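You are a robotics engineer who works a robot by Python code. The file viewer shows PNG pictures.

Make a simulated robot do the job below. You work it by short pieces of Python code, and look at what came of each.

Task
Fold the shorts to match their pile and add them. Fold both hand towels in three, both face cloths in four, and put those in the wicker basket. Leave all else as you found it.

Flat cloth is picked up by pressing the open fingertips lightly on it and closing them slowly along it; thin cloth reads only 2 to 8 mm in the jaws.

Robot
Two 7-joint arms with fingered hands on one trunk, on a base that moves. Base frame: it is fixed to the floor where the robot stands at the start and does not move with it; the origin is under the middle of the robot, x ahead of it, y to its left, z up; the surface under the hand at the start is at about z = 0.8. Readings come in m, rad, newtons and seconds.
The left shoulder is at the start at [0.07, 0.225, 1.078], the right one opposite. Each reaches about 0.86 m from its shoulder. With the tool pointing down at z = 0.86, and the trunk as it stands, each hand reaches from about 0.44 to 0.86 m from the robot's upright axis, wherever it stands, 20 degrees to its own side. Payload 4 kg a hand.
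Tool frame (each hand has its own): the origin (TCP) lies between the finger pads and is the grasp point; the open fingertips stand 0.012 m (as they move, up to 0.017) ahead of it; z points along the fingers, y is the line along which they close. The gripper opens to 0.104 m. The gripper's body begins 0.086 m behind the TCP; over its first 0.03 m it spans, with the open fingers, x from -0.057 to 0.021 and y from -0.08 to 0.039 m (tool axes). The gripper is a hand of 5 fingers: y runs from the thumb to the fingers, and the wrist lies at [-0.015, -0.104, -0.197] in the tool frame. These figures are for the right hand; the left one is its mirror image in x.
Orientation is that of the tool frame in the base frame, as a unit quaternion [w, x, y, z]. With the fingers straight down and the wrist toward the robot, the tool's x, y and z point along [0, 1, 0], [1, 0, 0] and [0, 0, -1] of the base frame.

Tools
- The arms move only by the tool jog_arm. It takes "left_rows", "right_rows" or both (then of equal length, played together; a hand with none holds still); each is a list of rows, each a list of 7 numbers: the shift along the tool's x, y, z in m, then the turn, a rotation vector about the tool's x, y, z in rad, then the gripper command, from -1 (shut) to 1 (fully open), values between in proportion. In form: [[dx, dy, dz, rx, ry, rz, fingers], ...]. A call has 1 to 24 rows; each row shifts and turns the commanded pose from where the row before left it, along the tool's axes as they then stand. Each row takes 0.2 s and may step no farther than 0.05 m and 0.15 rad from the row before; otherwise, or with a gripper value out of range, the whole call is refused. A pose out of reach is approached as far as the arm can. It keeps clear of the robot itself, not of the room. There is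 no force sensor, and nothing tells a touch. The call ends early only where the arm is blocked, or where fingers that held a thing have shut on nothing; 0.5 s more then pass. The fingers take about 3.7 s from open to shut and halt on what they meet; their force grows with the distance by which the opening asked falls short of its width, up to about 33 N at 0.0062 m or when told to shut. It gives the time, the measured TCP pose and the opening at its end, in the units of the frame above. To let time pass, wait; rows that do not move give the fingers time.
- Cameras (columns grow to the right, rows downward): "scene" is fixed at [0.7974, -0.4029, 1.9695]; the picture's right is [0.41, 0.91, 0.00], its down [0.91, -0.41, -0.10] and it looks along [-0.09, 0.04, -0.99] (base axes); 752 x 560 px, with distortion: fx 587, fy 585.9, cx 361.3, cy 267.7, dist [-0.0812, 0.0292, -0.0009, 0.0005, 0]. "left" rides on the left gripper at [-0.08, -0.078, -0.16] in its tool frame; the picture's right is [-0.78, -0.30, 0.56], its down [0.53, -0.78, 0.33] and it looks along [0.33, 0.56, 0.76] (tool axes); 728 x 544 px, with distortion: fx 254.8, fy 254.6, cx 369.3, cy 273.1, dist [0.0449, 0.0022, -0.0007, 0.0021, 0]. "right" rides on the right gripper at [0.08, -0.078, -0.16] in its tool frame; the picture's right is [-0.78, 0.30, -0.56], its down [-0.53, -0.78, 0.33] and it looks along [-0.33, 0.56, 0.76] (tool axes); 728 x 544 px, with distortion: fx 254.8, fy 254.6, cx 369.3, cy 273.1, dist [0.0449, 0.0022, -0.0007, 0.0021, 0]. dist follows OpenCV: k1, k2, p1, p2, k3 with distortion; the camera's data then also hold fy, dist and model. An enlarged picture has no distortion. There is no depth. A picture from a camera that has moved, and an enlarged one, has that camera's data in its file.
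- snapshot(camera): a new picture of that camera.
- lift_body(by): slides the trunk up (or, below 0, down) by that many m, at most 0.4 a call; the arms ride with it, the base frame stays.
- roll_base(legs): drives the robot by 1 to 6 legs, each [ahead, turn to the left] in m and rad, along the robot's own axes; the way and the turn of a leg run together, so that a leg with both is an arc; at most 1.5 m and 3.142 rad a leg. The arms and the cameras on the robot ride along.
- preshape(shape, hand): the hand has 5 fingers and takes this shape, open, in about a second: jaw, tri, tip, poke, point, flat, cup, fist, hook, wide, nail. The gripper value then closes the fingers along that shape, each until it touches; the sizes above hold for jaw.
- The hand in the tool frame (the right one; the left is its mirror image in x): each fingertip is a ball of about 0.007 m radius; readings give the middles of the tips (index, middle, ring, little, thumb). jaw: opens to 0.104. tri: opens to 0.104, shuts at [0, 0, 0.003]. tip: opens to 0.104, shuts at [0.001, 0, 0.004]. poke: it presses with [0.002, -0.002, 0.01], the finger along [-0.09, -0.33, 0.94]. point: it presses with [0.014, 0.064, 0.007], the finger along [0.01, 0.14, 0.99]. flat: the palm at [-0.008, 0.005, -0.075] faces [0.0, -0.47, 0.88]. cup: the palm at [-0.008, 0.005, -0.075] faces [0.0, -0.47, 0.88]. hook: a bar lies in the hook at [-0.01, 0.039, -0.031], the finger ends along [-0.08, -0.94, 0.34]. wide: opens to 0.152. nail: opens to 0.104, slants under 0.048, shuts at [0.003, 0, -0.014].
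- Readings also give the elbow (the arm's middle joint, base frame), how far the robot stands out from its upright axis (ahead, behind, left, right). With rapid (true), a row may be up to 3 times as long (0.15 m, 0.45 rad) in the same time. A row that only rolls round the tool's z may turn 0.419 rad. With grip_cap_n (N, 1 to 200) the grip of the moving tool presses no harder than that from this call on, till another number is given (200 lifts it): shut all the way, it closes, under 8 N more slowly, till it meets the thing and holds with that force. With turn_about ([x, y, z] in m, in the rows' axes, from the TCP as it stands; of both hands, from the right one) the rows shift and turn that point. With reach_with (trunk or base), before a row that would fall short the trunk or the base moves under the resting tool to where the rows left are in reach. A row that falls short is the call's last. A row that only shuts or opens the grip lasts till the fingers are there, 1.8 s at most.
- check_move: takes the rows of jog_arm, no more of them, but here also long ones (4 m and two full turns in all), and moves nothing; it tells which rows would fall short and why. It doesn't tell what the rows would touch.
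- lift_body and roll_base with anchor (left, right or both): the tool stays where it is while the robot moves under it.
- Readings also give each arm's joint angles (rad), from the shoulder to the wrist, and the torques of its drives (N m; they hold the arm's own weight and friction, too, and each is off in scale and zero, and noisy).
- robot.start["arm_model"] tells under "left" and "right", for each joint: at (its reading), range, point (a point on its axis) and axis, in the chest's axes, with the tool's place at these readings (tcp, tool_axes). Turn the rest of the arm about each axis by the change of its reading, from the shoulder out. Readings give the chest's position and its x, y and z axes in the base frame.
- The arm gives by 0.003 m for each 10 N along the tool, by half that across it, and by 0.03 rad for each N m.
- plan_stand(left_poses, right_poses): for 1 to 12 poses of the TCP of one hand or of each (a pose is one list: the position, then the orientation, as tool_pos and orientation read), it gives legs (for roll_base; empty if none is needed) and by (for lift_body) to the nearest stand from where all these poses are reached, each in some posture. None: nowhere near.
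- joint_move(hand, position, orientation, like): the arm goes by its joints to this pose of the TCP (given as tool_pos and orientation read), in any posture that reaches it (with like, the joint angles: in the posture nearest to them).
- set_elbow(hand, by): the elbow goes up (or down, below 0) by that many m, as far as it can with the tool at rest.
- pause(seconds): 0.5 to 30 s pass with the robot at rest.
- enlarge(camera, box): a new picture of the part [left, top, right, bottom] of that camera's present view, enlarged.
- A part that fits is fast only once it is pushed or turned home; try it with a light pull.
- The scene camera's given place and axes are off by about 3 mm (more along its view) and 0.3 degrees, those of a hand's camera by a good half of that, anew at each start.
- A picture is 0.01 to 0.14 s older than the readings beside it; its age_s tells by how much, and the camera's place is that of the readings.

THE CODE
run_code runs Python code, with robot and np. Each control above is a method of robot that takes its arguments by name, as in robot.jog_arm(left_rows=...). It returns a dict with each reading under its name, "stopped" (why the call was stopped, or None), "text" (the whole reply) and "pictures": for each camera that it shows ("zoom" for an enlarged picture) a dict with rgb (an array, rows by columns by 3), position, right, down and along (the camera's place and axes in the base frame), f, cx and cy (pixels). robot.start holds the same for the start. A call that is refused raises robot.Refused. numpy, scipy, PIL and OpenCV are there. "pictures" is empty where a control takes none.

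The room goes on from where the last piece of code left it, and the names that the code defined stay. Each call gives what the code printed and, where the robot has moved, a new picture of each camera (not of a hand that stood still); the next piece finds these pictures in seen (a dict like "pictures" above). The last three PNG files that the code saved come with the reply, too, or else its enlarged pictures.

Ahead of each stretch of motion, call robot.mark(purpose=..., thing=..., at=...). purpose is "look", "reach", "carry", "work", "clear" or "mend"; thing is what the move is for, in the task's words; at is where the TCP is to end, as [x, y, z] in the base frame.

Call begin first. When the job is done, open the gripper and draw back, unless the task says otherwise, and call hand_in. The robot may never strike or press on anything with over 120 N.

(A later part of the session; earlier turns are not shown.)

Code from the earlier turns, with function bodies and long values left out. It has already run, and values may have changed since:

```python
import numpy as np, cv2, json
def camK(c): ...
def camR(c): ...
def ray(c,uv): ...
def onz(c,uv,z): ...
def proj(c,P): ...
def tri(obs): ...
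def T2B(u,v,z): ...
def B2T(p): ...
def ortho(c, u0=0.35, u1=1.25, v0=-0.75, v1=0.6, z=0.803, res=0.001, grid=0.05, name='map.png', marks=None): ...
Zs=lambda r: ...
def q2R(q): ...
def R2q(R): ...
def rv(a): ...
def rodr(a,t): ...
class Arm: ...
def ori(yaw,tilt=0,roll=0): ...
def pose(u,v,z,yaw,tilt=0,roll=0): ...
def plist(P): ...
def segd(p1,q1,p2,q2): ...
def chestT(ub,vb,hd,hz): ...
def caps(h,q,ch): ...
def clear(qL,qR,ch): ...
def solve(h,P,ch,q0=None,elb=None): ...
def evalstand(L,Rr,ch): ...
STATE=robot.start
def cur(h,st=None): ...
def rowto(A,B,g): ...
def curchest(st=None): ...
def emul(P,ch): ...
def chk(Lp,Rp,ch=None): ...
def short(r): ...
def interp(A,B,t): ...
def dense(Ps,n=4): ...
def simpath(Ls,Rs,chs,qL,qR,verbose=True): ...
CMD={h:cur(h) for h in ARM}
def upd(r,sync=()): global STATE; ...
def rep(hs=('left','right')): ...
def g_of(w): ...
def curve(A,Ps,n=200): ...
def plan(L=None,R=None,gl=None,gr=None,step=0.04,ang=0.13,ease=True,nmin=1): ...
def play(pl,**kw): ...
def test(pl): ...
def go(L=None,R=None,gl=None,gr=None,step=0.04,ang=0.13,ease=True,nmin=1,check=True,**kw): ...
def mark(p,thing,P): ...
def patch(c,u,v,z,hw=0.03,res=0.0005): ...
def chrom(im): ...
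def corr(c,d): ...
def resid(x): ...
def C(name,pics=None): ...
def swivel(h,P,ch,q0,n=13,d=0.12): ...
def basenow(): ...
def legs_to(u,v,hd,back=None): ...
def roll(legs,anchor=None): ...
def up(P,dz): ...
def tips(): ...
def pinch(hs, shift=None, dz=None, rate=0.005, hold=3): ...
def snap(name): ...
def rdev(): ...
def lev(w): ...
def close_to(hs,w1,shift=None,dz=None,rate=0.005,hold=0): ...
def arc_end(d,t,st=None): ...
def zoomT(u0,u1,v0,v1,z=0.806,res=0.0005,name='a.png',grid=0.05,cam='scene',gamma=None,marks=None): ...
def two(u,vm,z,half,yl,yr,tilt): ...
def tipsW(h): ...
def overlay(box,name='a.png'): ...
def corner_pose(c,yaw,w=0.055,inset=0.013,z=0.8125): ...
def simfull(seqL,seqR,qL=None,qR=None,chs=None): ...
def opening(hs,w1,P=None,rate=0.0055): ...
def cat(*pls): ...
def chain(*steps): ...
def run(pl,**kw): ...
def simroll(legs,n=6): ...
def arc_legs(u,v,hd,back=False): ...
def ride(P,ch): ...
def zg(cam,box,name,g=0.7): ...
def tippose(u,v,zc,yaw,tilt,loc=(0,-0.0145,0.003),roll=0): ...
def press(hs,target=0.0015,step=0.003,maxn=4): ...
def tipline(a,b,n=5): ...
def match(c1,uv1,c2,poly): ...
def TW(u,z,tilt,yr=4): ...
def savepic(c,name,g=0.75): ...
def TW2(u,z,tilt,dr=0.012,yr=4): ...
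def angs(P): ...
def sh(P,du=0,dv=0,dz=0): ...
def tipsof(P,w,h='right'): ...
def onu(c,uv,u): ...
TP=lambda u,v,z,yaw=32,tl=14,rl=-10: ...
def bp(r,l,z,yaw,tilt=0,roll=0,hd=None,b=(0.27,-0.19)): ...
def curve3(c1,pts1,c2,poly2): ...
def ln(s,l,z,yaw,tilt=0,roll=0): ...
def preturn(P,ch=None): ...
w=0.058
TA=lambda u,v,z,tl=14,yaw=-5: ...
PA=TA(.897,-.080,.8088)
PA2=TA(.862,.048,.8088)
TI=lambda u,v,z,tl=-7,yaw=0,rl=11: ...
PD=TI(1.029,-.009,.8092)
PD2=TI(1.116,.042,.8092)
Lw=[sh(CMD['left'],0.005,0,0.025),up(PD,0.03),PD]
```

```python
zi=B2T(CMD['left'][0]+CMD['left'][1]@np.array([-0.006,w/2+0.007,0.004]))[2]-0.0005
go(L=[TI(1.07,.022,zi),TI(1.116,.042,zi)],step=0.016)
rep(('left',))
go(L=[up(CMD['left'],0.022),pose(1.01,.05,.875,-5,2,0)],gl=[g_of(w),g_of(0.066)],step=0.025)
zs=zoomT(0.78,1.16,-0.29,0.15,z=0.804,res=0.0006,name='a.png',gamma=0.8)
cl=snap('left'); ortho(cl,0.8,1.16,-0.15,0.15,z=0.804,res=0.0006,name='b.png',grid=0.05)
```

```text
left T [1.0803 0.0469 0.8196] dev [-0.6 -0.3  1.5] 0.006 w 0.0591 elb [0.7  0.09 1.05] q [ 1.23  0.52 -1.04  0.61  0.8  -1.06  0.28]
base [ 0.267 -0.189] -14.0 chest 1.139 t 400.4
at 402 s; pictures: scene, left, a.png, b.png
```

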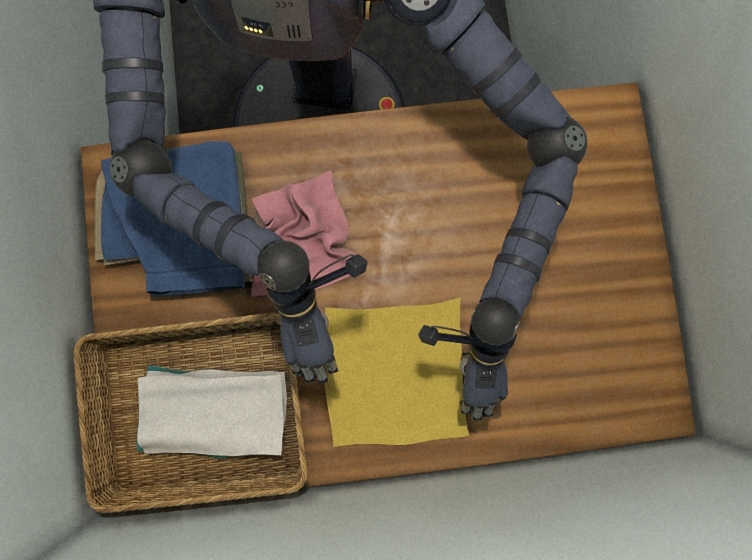

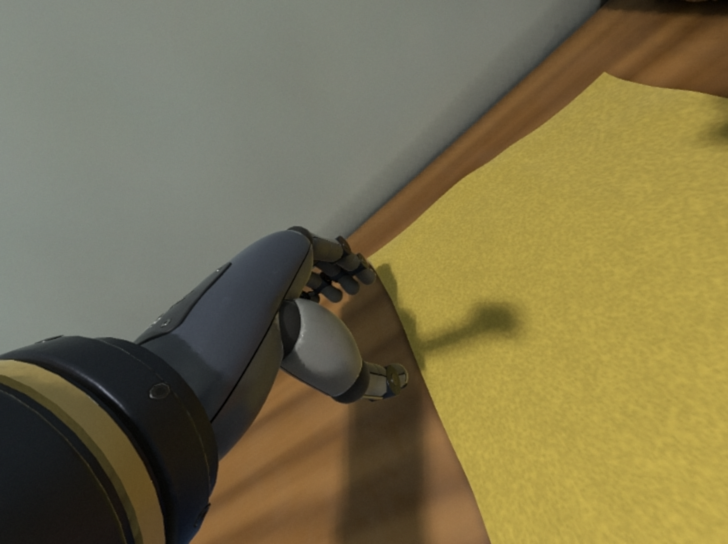

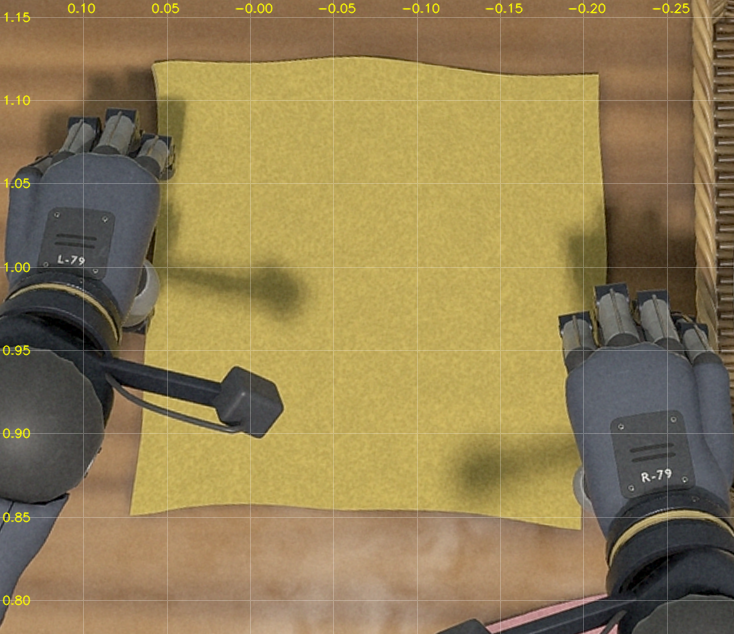

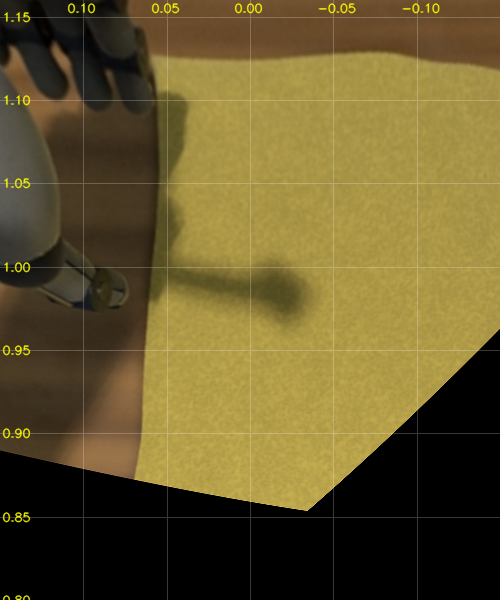

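```python
w=0.068
PL=pose(.988,.028,.8128,-5,lev(w)+0.4,-7);PR=pose(.982,-.178,.8128,3,lev(w)+0.4,-3)
chY=chestT(*basenow()[:2],-7,1.14)
print(tipsof(PL,w,'left'),tipsof(PR,w))
L0=ride(CMD['left'],chY);R0=ride(CMD['right'],chY);print(B2T(L0[0]).round(3),B2T(R0[0]).round(3))
simpath([L0,up(PL,0.035),PL],[R0,up(PR,0.05),PR],[chY]*3,np.array(STATE['left_joint angles']),np.array(STATE['right_joint angles']))
print(short(chk([up(PL,0.035),PL],[up(PR,0.05),PR],chY)))
# right palm edge against the basket rim
for z in(-0.04,-0.07,-0.1): print(B2T(PR[0]+PR[1]@np.array([-0.058,0.0,z])).round(3))
```

```text
{'thumb': [0.946, 0.031, 0.808], 'index': [1.028, 0.018, 0.811], 'mid': [1.03, 0.035, 0.809], 'ring': [1.032, 0.052, 0.811], 'cam': [0.9, -0.024, 0.979], 'wrist': [0.882, 0.076, 1.003]} {'thumb': [0.94, -0.18, 0.808], 'index': [1.023, -0.17, 0.81], 'mid': [1.024, -0.187, 0.811], 'ring': [1.025, -0.204, 0.816], 'cam': [0.895, -0.094, 0.966], 'wrist': [0.872, -0.188, 1.007]}
[0.975 0.139 0.874] [ 0.907 -0.122  0.959]
0 err 0.0 arm/wall/body [0.13 0.2  0.25] eL [0.57 0.26 1.04] eR [ 0.63 -0.42  1.05] [ 1.   0.9 -0.9  1.4  0.9 -1.1  0.5] [ 1.3 -0.1 -1.1  1.2  0.6 -1.4  0.8]
1 err 0.0 arm/wall/body [0.02 0.21 0.23] eL [0.6  0.22 1.02] eR [ 0.62 -0.37  1.05] [ 1.   0.8 -1.   1.3  0.9 -1.   0.5] [ 1.3 -0.2 -1.1  0.7  0.5 -1.1  0.7]
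2 err 0.0 arm/wall/body [0.02 0.22 0.22] eL [0.6  0.21 1.01] eR [ 0.62 -0.36  1.03] [ 1.   0.8 -1.   1.3  0.9 -0.9  0.5] [ 1.2 -0.2 -1.2  0.6  0.5 -1.   0.7]
every row is in reach
left fingertips at the last pose, as n
[ 0.984 -0.234  0.856]
[ 0.983 -0.232  0.886]
[ 0.982 -0.231  0.916]
at 402 s; pictures: scene
```

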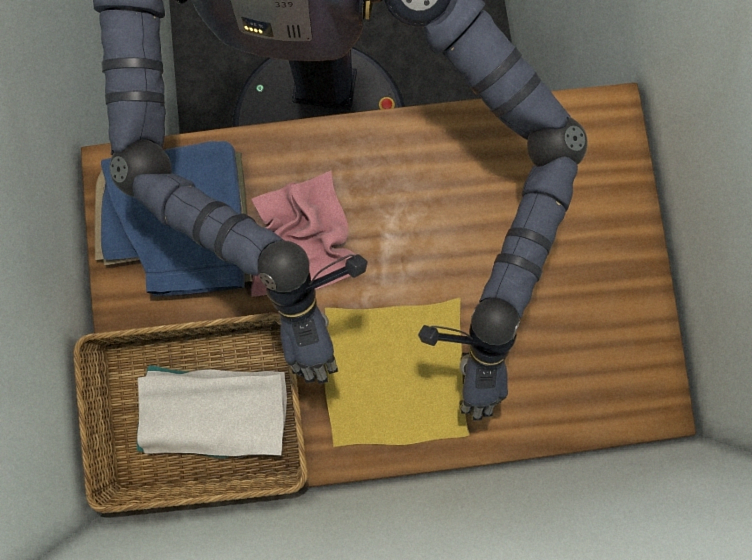

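```python
PL=pose(.988,.028,.8128,-6,lev(w)+0.4,-6);PR=pose(.982,-.178,.8128,4,lev(w)+0.4,-1)
mark('reach','yellow face cloth',PL)
roll([[0.0,float(np.radians(7))]])
go(L=[up(PL,0.03),PL],R=[up(PR,0.05),PR],gl=g_of(w),gr=g_of(w),step=[0.03,0.013])
print(press(('left','right'),target=0.0014,step=0.002,maxn=2))
close_to(('left','right'),0.0,hold=3)
rep(); tips()
zl=zg('left',[290,220,490,420],'c.png',0.8)
zr=zg('right',[250,220,450,420],'b.png',0.8)
zs=zoomT(0.78,1.16,-0.29,0.15,z=0.804,res=0.0006,name='a.png',gamma=0.8)
```

```text
left T [0.9744 0.1381 0.8747] dev [0. 0. 0.] 0.0 w 0.0653 elb [0.57 0.26 1.04] q [ 1.02  0.95 -0.93  1.37  0.91 -1.07  0.52]
right T [ 0.9069 -0.1218  0.9605] dev [0. 0. 0.] 0.0 w 0.0568 elb [ 0.63 -0.41  1.05] q [ 1.28 -0.09 -1.11  1.23  0.59 -1.35  0.76]
base [ 0.266 -0.19 ] -7.1 chest 1.141 t 403.6
{'left': np.float64(0.0023), 'right': np.float64(0.0025)}
left T [0.9871 0.0268 0.8153] dev [-0.9 -1.2  2.5] 0.007 w 0.0044 elb [0.59 0.22 1.  ] q [ 0.93  0.77 -0.95  1.32  0.86 -0.89  0.55]
right T [ 0.9816 -0.1779  0.8138] dev [-0.4  0.1  1. ] 0.004 w 0.0131 elb [ 0.62 -0.39  1.05] q [ 1.28 -0.16 -1.49  0.7   0.72 -0.92  0.9 ]
base [ 0.266 -0.19 ] -7.1 chest 1.141 t 410.2
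left [[-0.0027, 0.0171, 0.0049], [0.0108, 0.0062, 0.0012], [0.028, 0.0063, 0.0002], [-0.0064, 0.0083, -0.0045]] [10.58, 5.37, 6.34, 2.09, -0.22, 0.0, -0.2]
right [[0.0088, 0.0179, 0.0033], [-0.0108, 0.0144, 0.003], [-0.0277, 0.0108, 0.0012], [0.0042, 0.0018, -0.0024]] [12.91, -0.86, 2.62, 1.82, -0.61, 0.24, -0.14]
at 410 s; pictures: scene, right, left, c.png, b.png, a.png
```

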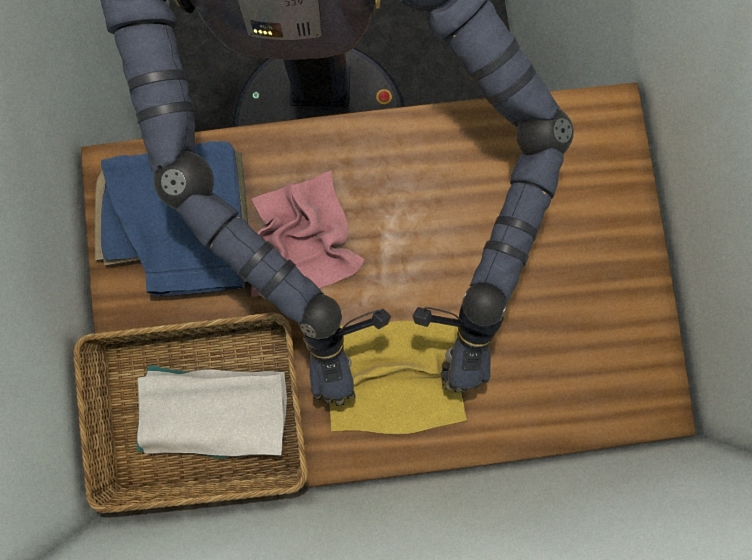

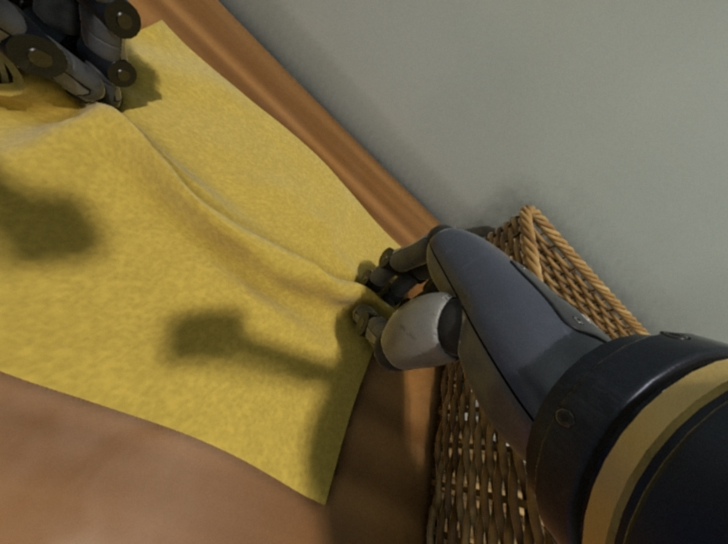

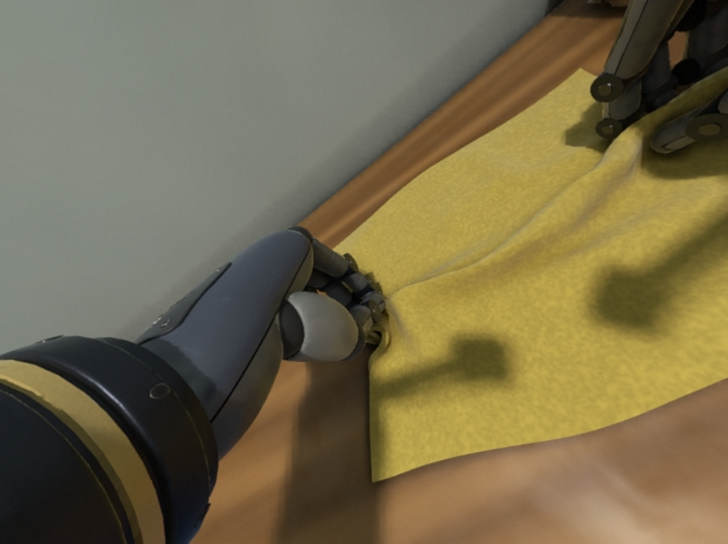

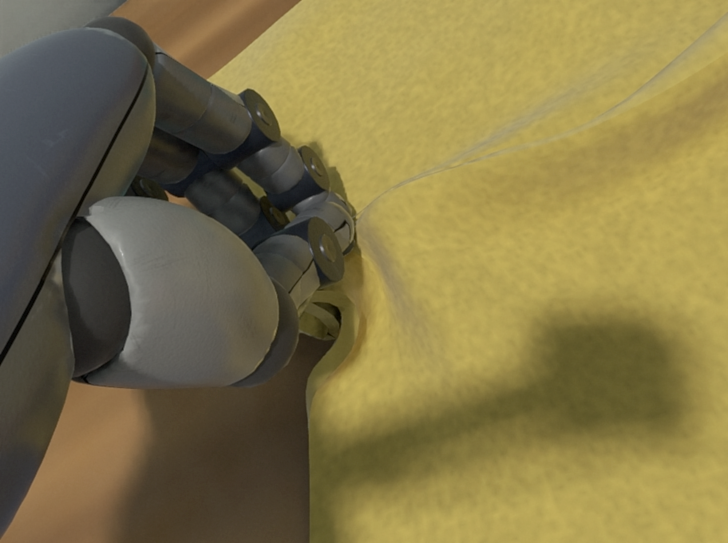

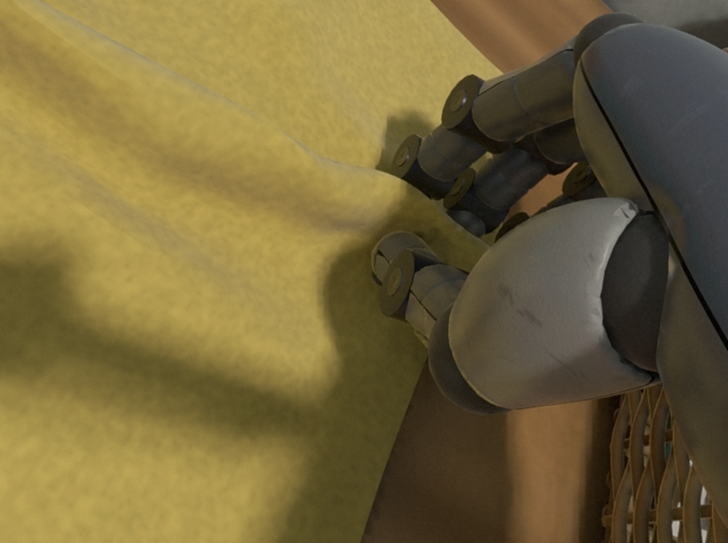

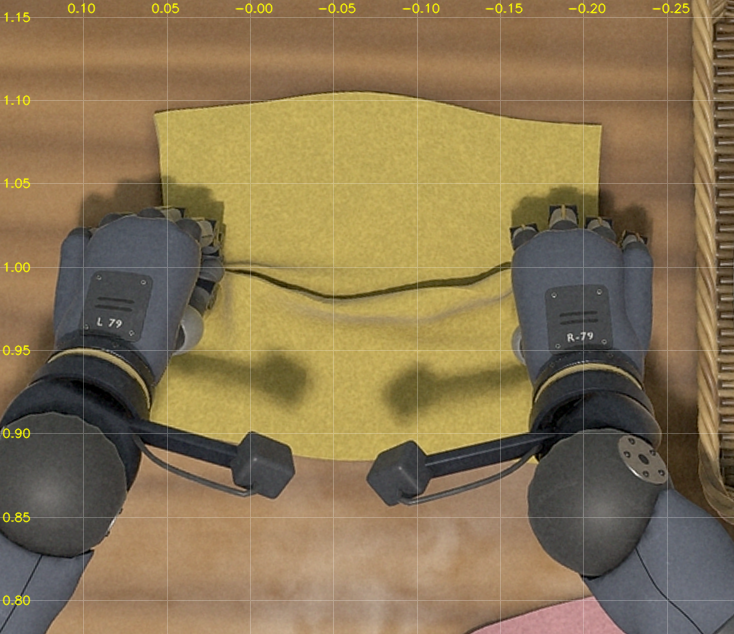

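```python
mark('work','yellow face cloth',up(CMD['left'],0.14))
go(L=[up(CMD['left'],0.03)],R=[up(CMD['right'],0.03)],step=0.012)
rep(); tips()
zl=zg('left',[290,220,490,420],'c.png',0.8)
zr=zg('right',[0,20,220,220],'b.png',0.8)
```

```text
left T [0.9878 0.0291 0.8429] dev [-0.2  1.1  0.1] 0.004 w 0.0016 elb [0.6  0.22 1.01] q [ 0.97  0.79 -0.93  1.35  0.88 -0.96  0.54]
right T [ 0.9818 -0.1779  0.8427] dev [-0.2  0.1 -0.1] 0.005 w 0.011 elb [ 0.63 -0.4   1.07] q [ 1.34 -0.13 -1.5   0.76  0.77 -0.97  0.91]
base [ 0.266 -0.19 ] -7.1 chest 1.14 t 411.8
left [[-0.0076, 0.0185, 0.0063], [0.0097, -0.0006, 0.0001], [0.0285, 0.0042, 0.0005], [-0.0086, 0.0099, -0.005]] [12.84, 3.5, 7.91, 3.65, -0.04, 0.56, -0.11]
right [[0.0122, 0.0167, 0.0041], [-0.011, 0.0157, 0.0036], [-0.0286, 0.0098, -0.0004], [0.006, 0.0029, -0.0026]] [14.15, -1.51, 3.82, 2.65, -0.72, 0.59, -0.16]
at 412 s; pictures: scene, right, left, c.png, b.png
```

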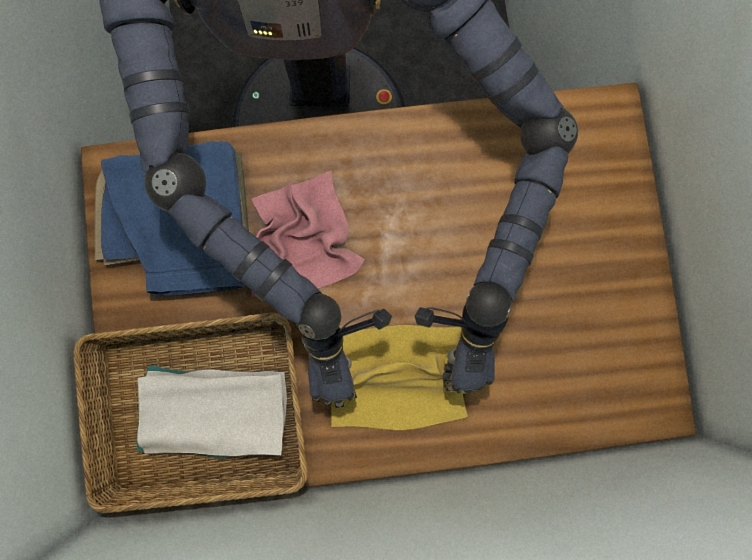

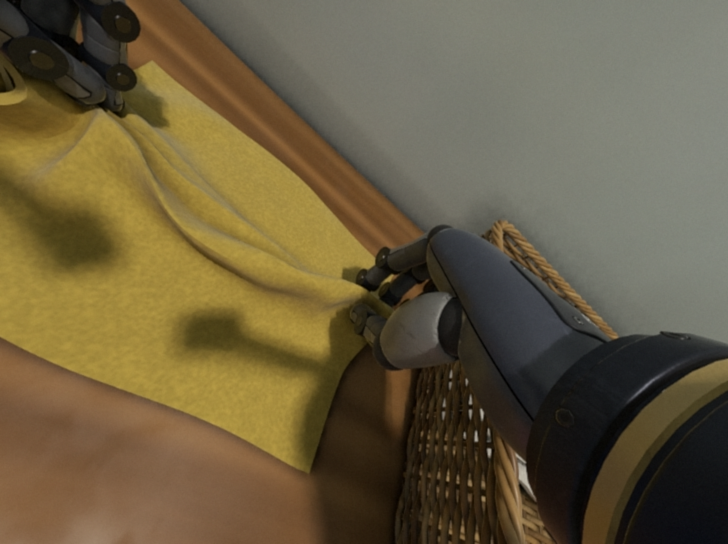

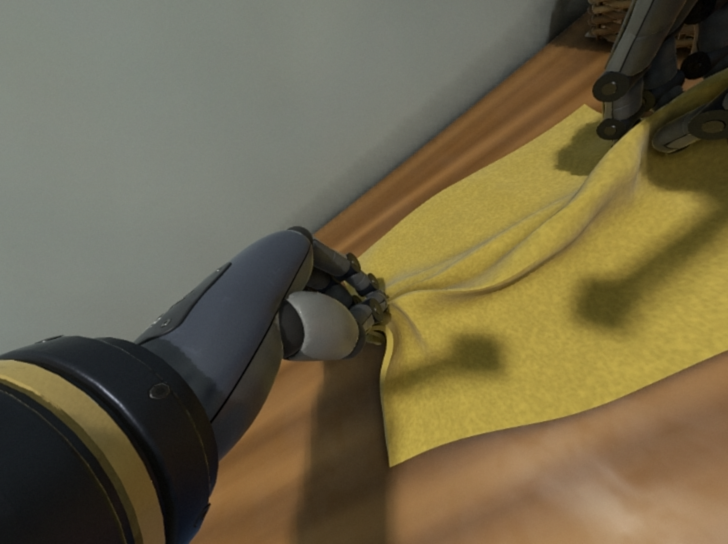

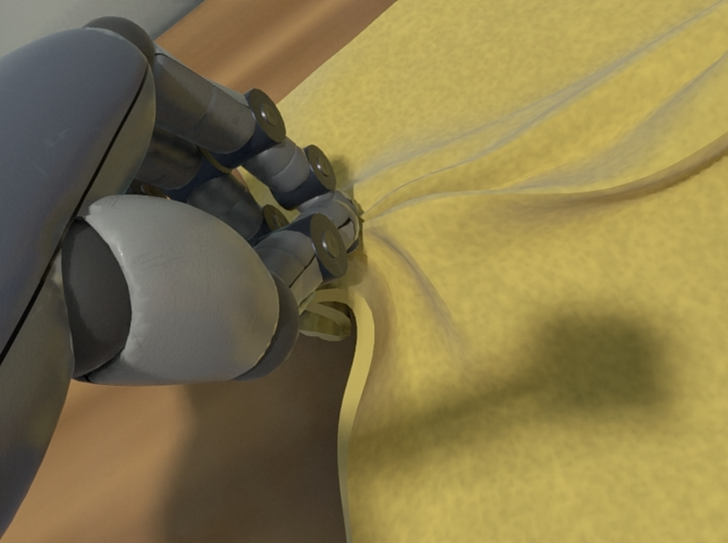

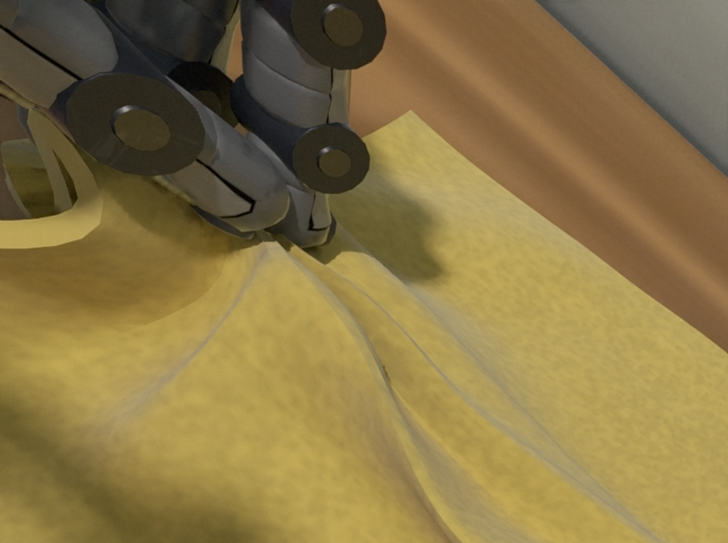

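```python
Lw=[pose(.99,.034,.89,-6,14,-6),pose(.995,.04,.945,-6,30,-6)]
Rw=[pose(.984,-.176,.89,4,14,0),pose(.989,-.172,.945,4,30,2)]
simfull(Lw,Rw)
go(L=Lw,R=Rw,step=0.018,ang=0.1)
rep()
zl=zg('left',[330,100,728,500],'c.png',0.7)
zr=zg('right',[0,50,420,500],'b.png',0.7)
zs=zg('scene',[300,330,500,480],'a.png',0.7)
```

```text
0 err 0.0 arm/wall/body [0.03 0.22 0.24] eL [0.6  0.22 1.01] eR [ 0.63 -0.4   1.07] [ 1.   0.8 -0.9  1.4  0.9 -1.   0.5] [ 1.3 -0.1 -1.5  0.8  0.8 -1.   0.9]
1 err 0.0 arm/wall/body [0.03 0.21 0.25] eL [0.58 0.24 1.02] eR [ 0.63 -0.43  1.08] [ 0.9  0.9 -0.9  1.5  0.8 -0.9  0.6] [ 1.4 -0.  -1.5  1.   0.6 -1.   1.1]
2 err 0.0 arm/wall/body [0.04 0.18 0.26] eL [0.56 0.26 1.02] eR [ 0.63 -0.46  1.08] [ 0.8  1.  -0.8  1.7  0.5 -0.7  0.8] [ 1.4  0.1 -1.5  1.2  0.3 -1.   1.4]
left T [0.9949 0.0403 0.9456] dev [-0.1  0.3  0.6] 0.003 w 0.0 elb [0.55 0.26 1.02] q [ 0.85  0.96 -0.81  1.66  0.55 -0.71  0.8 ]
right T [ 0.9885 -0.1709  0.9447] dev [-0.5  1.1 -0.3] 0.006 w 0.0046 elb [ 0.63 -0.46  1.08] q [ 1.38  0.06 -1.52  1.23  0.27 -0.99  1.36]
base [ 0.266 -0.19 ] -7.1 chest 1.141 t 413.7
at 415 s; pictures: scene, right, left, c.png, b.png, a.png
```

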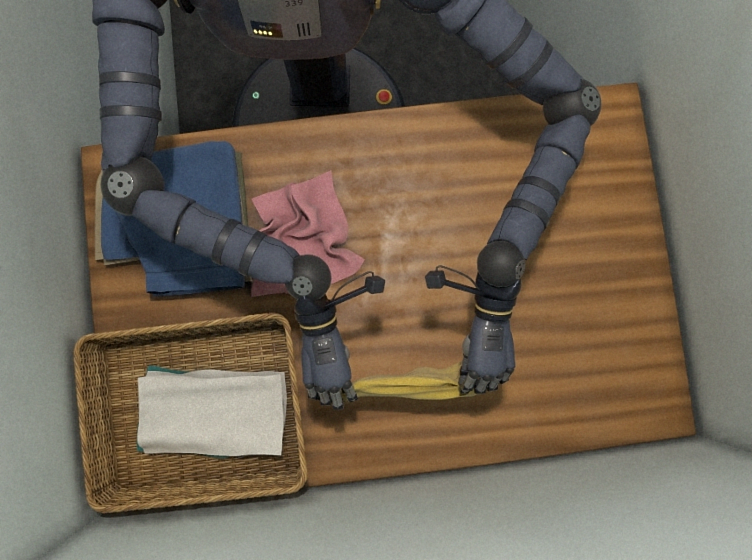

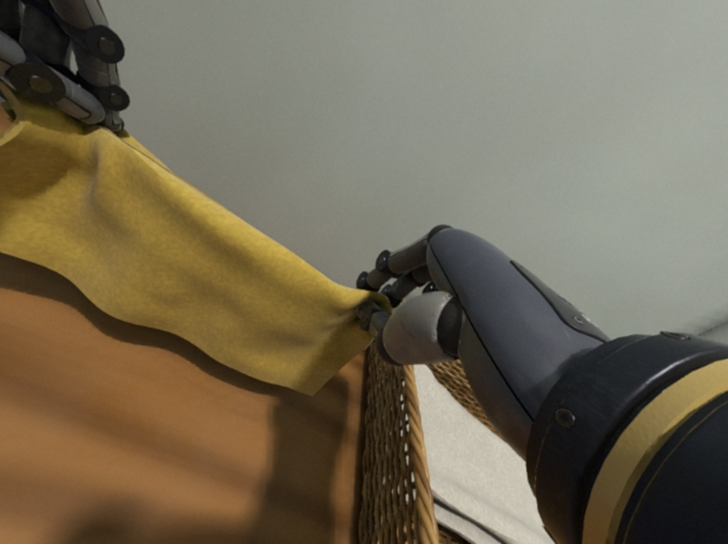

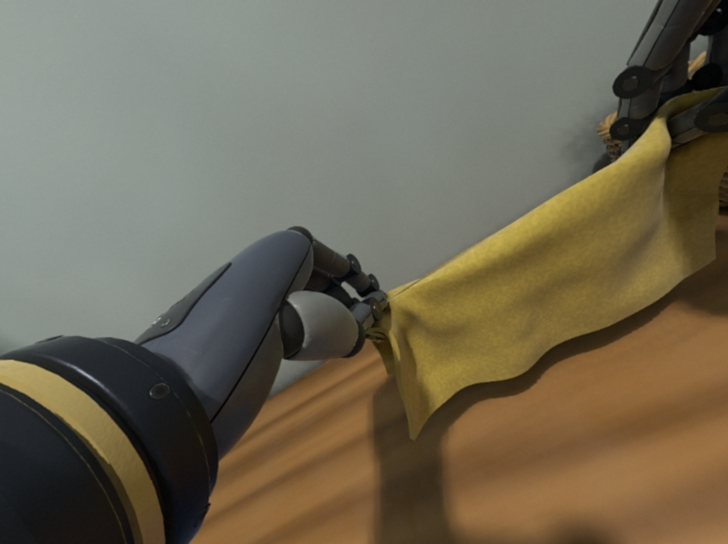

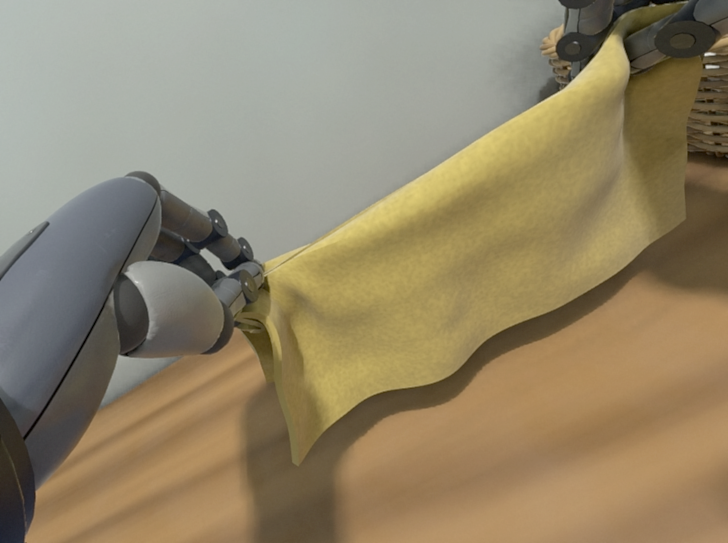

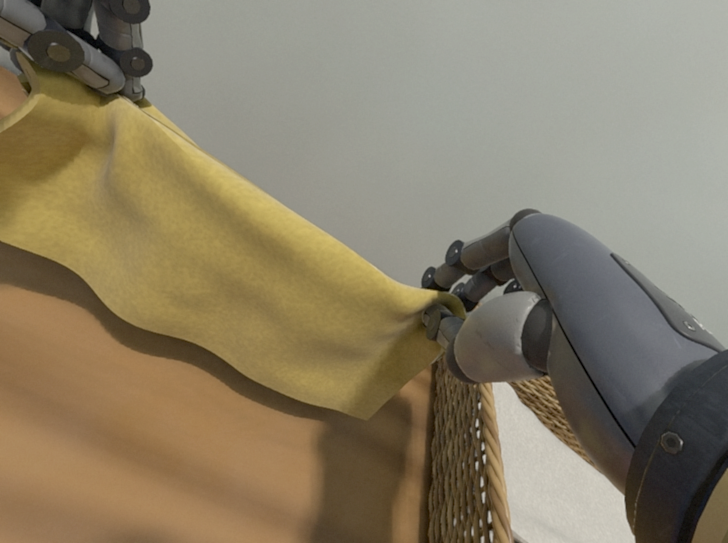

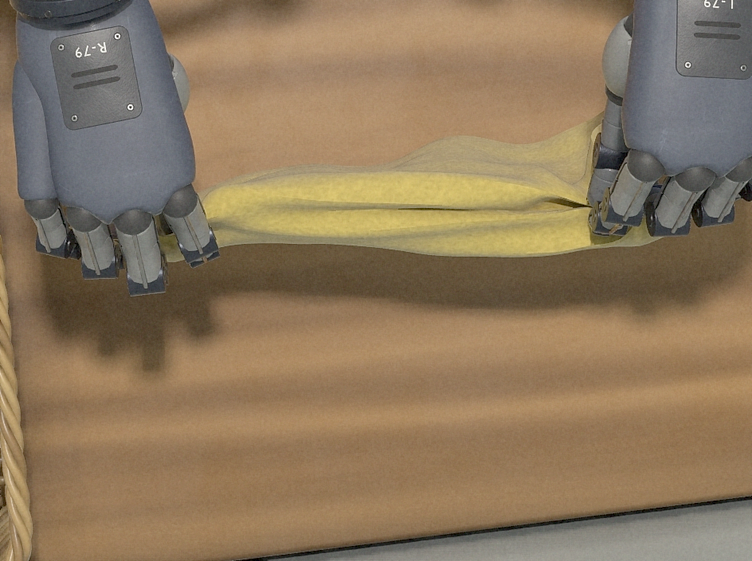

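```python
Lw=[pose(.985,.041,.912,-6,36,-5),pose(.935,.041,.866,-6,40,-4),pose(.888,.041,.833,-6,42,-3)]
Rw=[pose(.979,-.172,.912,4,36,2),pose(.929,-.172,.866,4,40,2),pose(.882,-.172,.833,4,42,2)]
simfull(Lw,Rw); print(tipsof(Lw[-1],0.01,'left'),tipsof(Rw[-1],0.01))
mark('work','yellow face cloth',Lw[-1])
go(L=Lw,R=Rw,step=0.016,ang=0.1)
rep()
zs=zoomT(0.78,1.1,-0.29,0.15,z=0.807,res=0.0006,name='a.png',gamma=0.8)
```

```text
0 err 0.0 arm/wall/body [0.05 0.18 0.27] eL [0.56 0.26 1.02] eR [ 0.63 -0.46  1.08] [ 0.8  1.  -0.8  1.7  0.5 -0.7  0.8] [ 1.4  0.1 -1.5  1.2  0.3 -1.   1.4]
1 err 0.0 arm/wall/body [0.05 0.17 0.27] eL [0.53 0.26 0.99] eR [ 0.62 -0.47  1.05] [ 0.7  0.9 -0.7  1.7  0.2 -0.6  1. ] [ 1.3  0.1 -1.6  1.3  0.  -1.   1.5]
2 err 0.0 arm/wall/body [0.05 0.15 0.25] eL [0.48 0.27 0.95] eR [ 0.6  -0.49  1.01] [ 0.3  0.9 -0.5  1.8 -0.1 -0.6  1.2] [ 1.2  0.1 -1.6  1.4 -0.2 -1.1  1.7]
3 err 0.0 arm/wall/body [0.05 0.14 0.23] eL [0.43 0.26 0.92] eR [ 0.59 -0.5   0.98] [ 0.1  0.9 -0.4  1.9 -0.4 -0.5  1.3] [ 1.1  0.2 -1.7  1.6 -0.4 -1.2  1.7]
{'thumb': [0.88, 0.042, 0.822], 'index': [0.899, 0.034, 0.838], 'mid': [0.901, 0.05, 0.838], 'ring': [0.902, 0.068, 0.841], 'cam': [0.714, -0.013, 0.903], 'wrist': [0.683, 0.088, 0.909]} {'thumb': [0.874, -0.172, 0.822], 'index': [0.893, -0.165, 0.838], 'mid': [0.895, -0.182, 0.838], 'ring': [0.894, -0.199, 0.841], 'cam': [0.71, -0.109, 0.902], 'wrist': [0.675, -0.208, 0.909]}
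STOPPED: stopped in row 10 (left hand): the held thing left the tool; the commanded pose is now the measured one
time: 417.2
left_tool_pos: [0.8832, -0.2463, 0.8525]
left_orientation: [0.31, 0.792, 0.501, 0.163]
left_grip_width: 0.0009
left_shape: jaw
left_fingertips: [[-0.0082, 0.0107, 0.0053], [0.0101, -0.0005, 0.0006], [0.0281, 0.0023, 0.0002], [0.0421, 0.0053, -0.0111], [-0.0011, 0.0062, -0.0045]]
left_joint angles: [0.218, 0.897, -0.478, 1.868, -0.216, -0.545, 1.206]
left_joint torques: [7.09, 6.46, 6.81, 5.36, -0.19, 0.31, -0.1]
left_elbow: [0.517, 0.11, 0.937]
right_tool_pos: [0.8106, -0.4467, 0.8521]
right_orientation: [0.267, 0.736, 0.58, 0.227]
right_grip_width: 0.0046
right_shape: jaw
right_fi
left T [0.9159 0.0419 0.8525] dev [0. 0. 0.] 0.0 w 0.0009 elb [0.46 0.27 0.94] q [ 0.22  0.9  -0.48  1.87 -0.22 -0.55  1.21]
right T [ 0.9096 -0.1712  0.8521] dev [0. 0. 0.] 0.0 w 0.0046 elb [ 0.6  -0.49  1.  ] q [ 1.12  0.16 -1.66  1.49 -0.29 -1.15  1.7 ]
base [ 0.266 -0.19 ] -7.1 chest 1.141 t 417.2
at 417 s; pictures: scene, right, left, a.png
```

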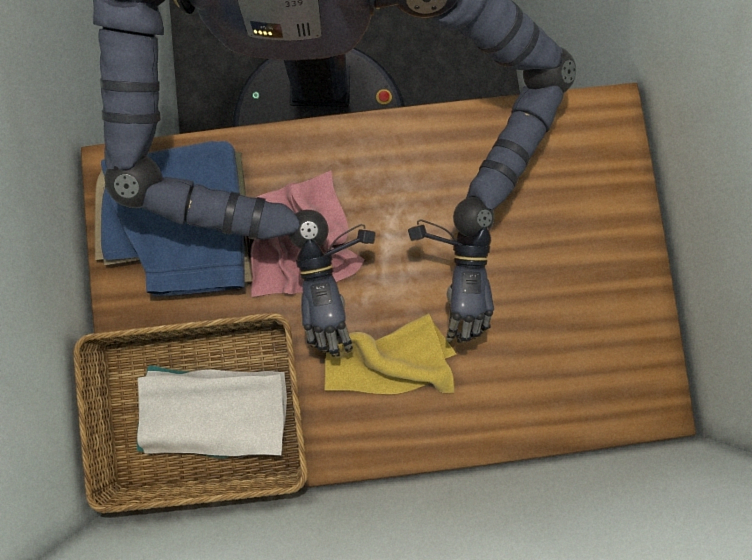

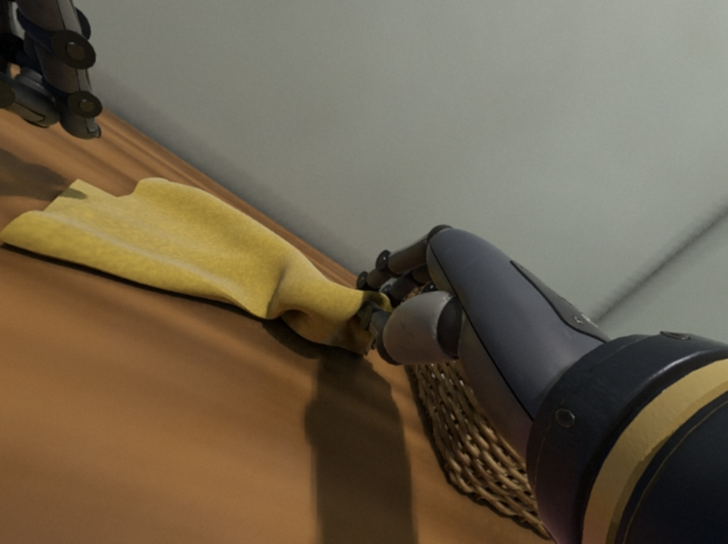

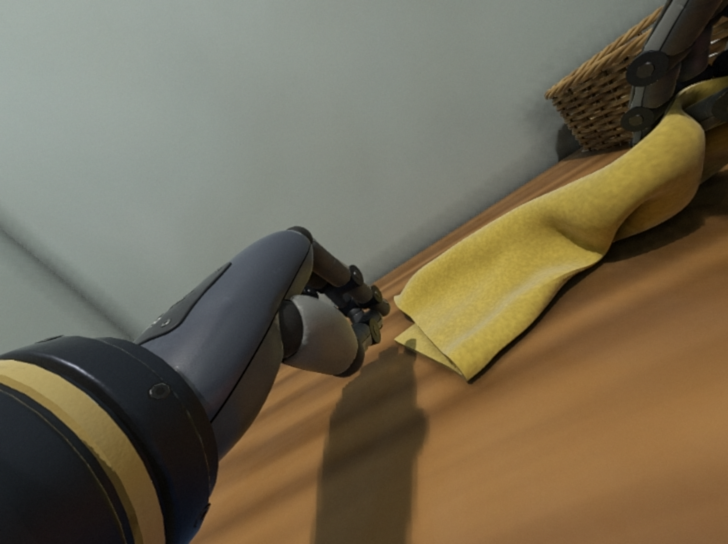

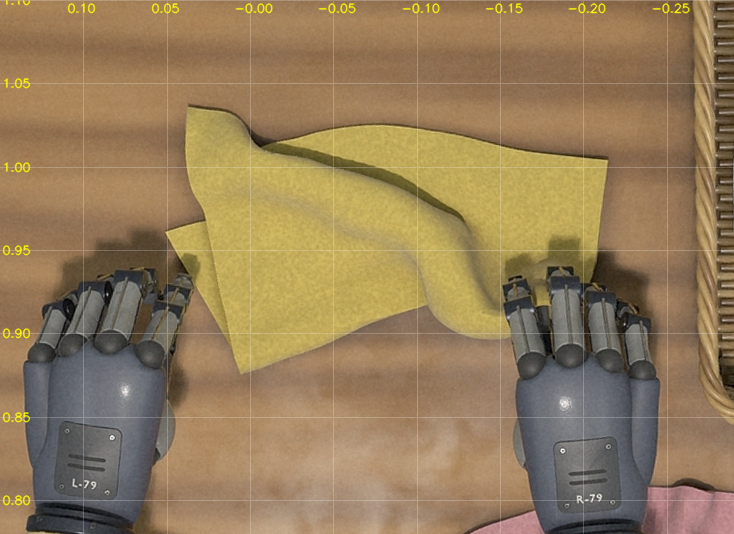

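```python
mark('mend','yellow face cloth',pose(.92,-.15,1.13,0))
Lw=[pose(.905,.09,.90,-6,28,-18),pose(.90,.13,.97,-4,8,-45)]
Rw=[pose(.92,-.165,.96,4,30,-5),pose(.92,-.15,1.13,2,14,-22)]
simfull(Lw,Rw)
go(L=Lw,R=Rw,gl=[g_of(.03),g_of(.05)],step=0.03,ang=0.11)
rep()
```

```text
0 err 0.0 arm/wall/body [0.05 0.15 0.24] eL [0.46 0.27 0.94] eR [ 0.6  -0.49  1.  ] [ 0.2  0.9 -0.5  1.9 -0.2 -0.5  1.2] [ 1.1  0.2 -1.7  1.5 -0.3 -1.1  1.7]
1 err 0.0 arm/wall/body [0.06 0.13 0.25] eL [0.47 0.33 1.07] eR [ 0.63 -0.47  1.07] [ 0.6  1.3 -0.8  1.8  0.7 -0.3  1. ] [ 1.4  0.1 -1.5  1.5  0.2 -1.3  1.3]
2 err 0.0 arm/wall/body [0.13 0.12 0.23] eL [0.48 0.33 1.1 ] eR [ 0.62 -0.36  1.21] [ 1.   1.3 -1.   1.5  2.3 -0.7 -0.1] [ 1.8 -0.3 -1.3  1.   0.7 -1.6  0.8]
left T [0.9007 0.1299 0.969 ] dev [ 0.7 -0.1 -1. ] 0.002 w 0.0495 elb [0.48 0.33 1.1 ] q [ 0.93  1.34 -0.96  1.45  2.24 -0.71 -0.04]
right T [ 0.9206 -0.1497  1.1301] dev [0.6 0.3 0.1] 0.005 w 0.0039 elb [ 0.62 -0.36  1.23] q [ 1.85 -0.25 -1.48  0.96  0.83 -1.58  0.9 ]
base [ 0.266 -0.19 ] -7.1 chest 1.141 t 420.2
at 420 s; pictures: scene, right, left
```

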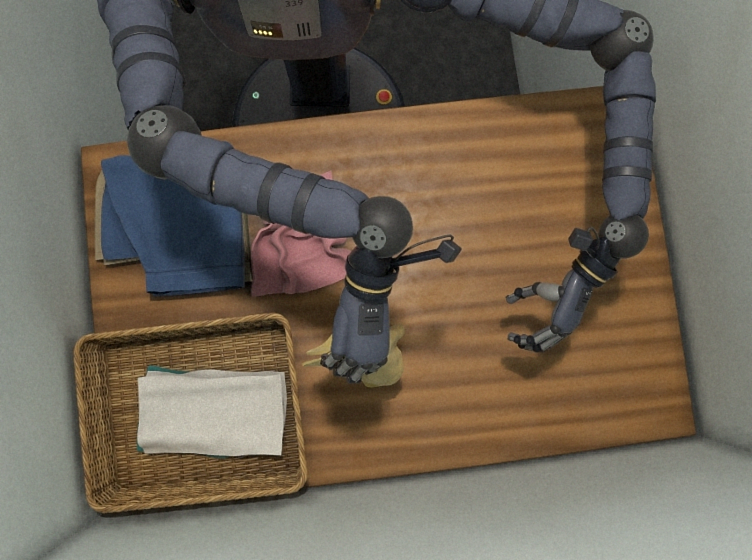

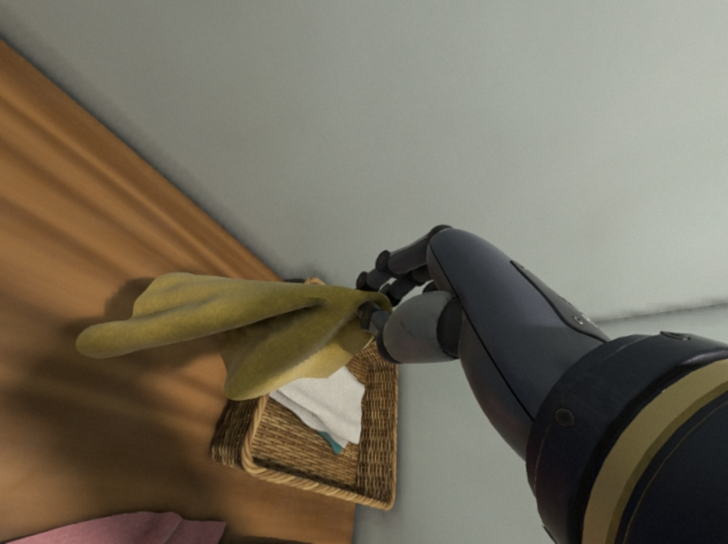

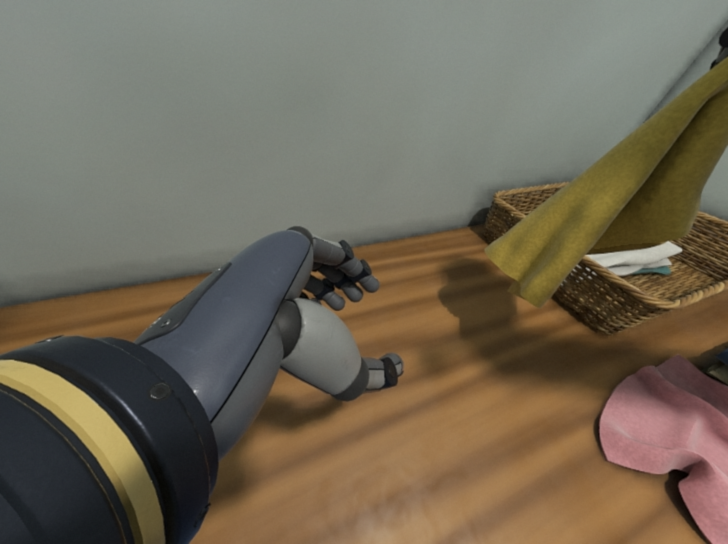

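```python
zl=zg('left',[430,40,728,330],'c.png',0.6)
zr=zg('right',[50,220,420,440],'b.png',0.6)
zs=zg('scene',[290,300,430,405],'a.png',0.6)
```

```text
at 425 s; pictures: c.png, b.png, a.png
```

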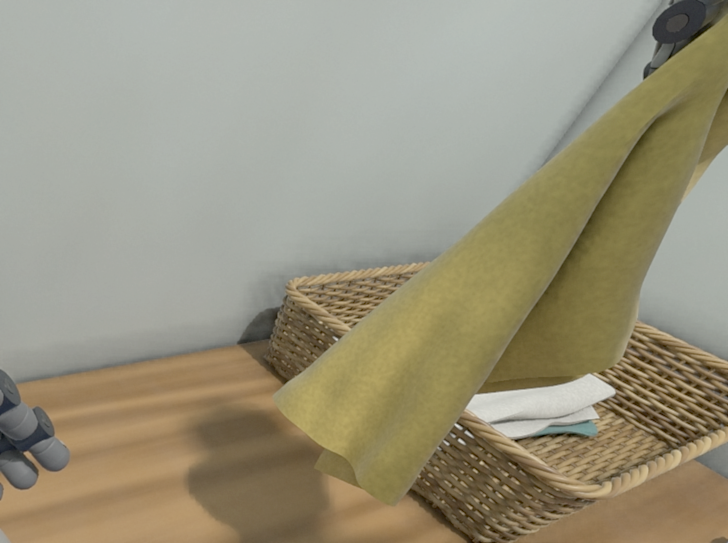

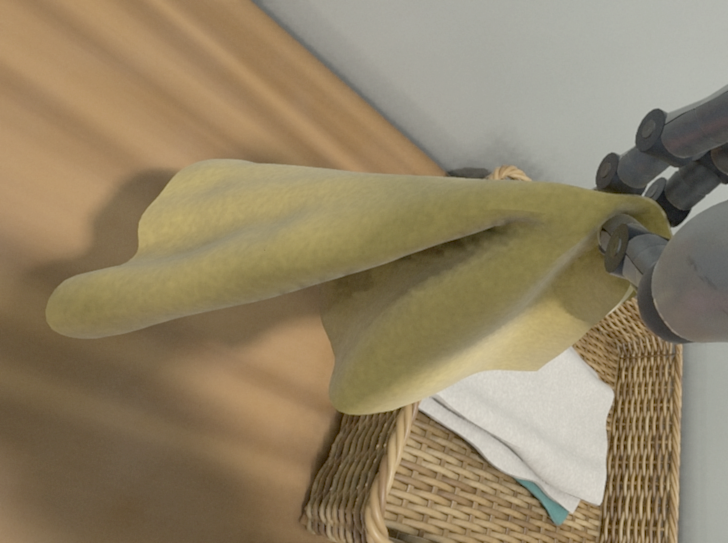

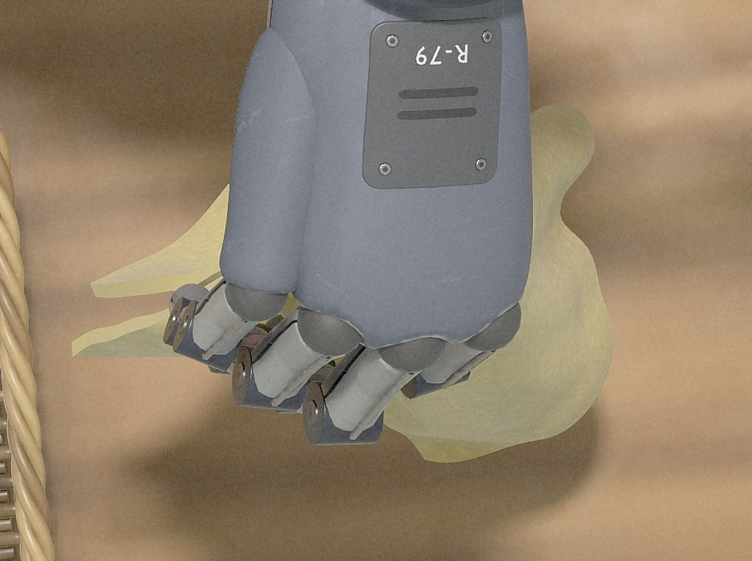

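```python
Rw=[pose(.92,-.15,1.27,2,26,-22)]
simfull([CMD['left']],Rw)
mark('mend','yellow face cloth',Rw[-1])
go(R=Rw,step=0.028)
rep(('right',)); print(B2T(snap('left')['position']).round(3))
```

```text
0 err 0.0 arm/wall/body [0.18 0.13 0.22] eL [0.48 0.33 1.1 ] eR [ 0.62 -0.36  1.23] [ 0.9  1.3 -1.   1.5  2.2 -0.7 -0. ] [ 1.9 -0.2 -1.5  1.   0.8 -1.6  0.9]
1 err 0.0 arm/wall/body [0.2  0.13 0.21] eL [0.48 0.33 1.1 ] eR [ 0.59 -0.35  1.29] [ 0.9  1.3 -1.   1.5  2.2 -0.7 -0. ] [ 2.1 -0.3 -1.4  0.9  0.8 -1.5  0.8]
right T [ 0.9204 -0.1507  1.2695] dev [ 0.4 -0.7 -0.5] 0.002 w 0.0039 elb [ 0.59 -0.35  1.3 ] q [ 2.09 -0.27 -1.46  0.86  0.86 -1.53  0.86]
base [ 0.266 -0.19 ] -7.1 chest 1.141 t 427.9
[0.803 0.195 1.129]
at 428 s; pictures: scene, right
```

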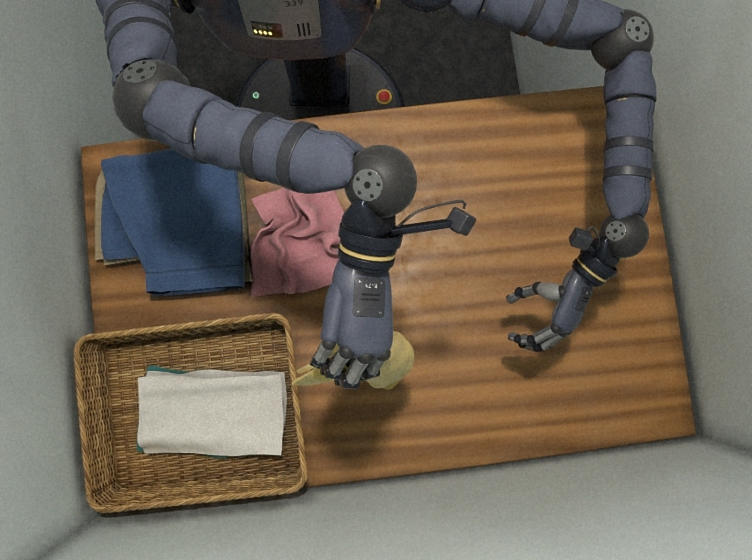

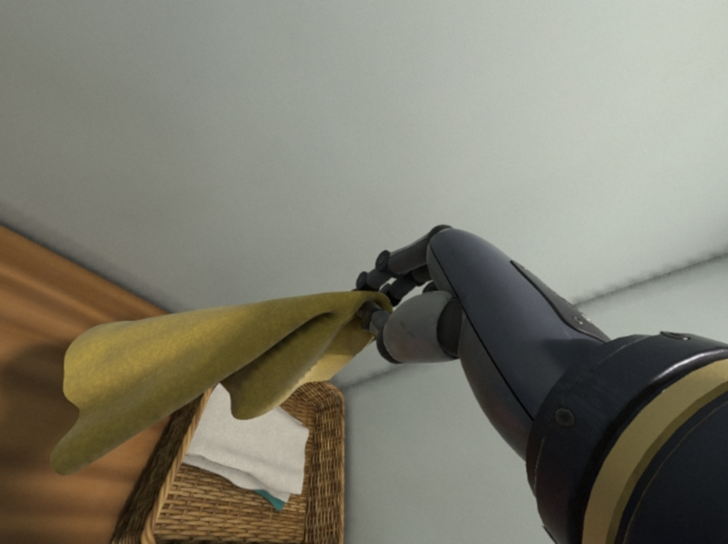

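```python
cl=snap('left'); savepic(cl,'a.png',0.7)
zl=zg('left',[500,40,728,270],'c.png',0.6)
zr=zg('right',[30,280,330,500],'b.png',0.6)
```

```text
at 429 s; pictures: a.png, c.png, b.png
```

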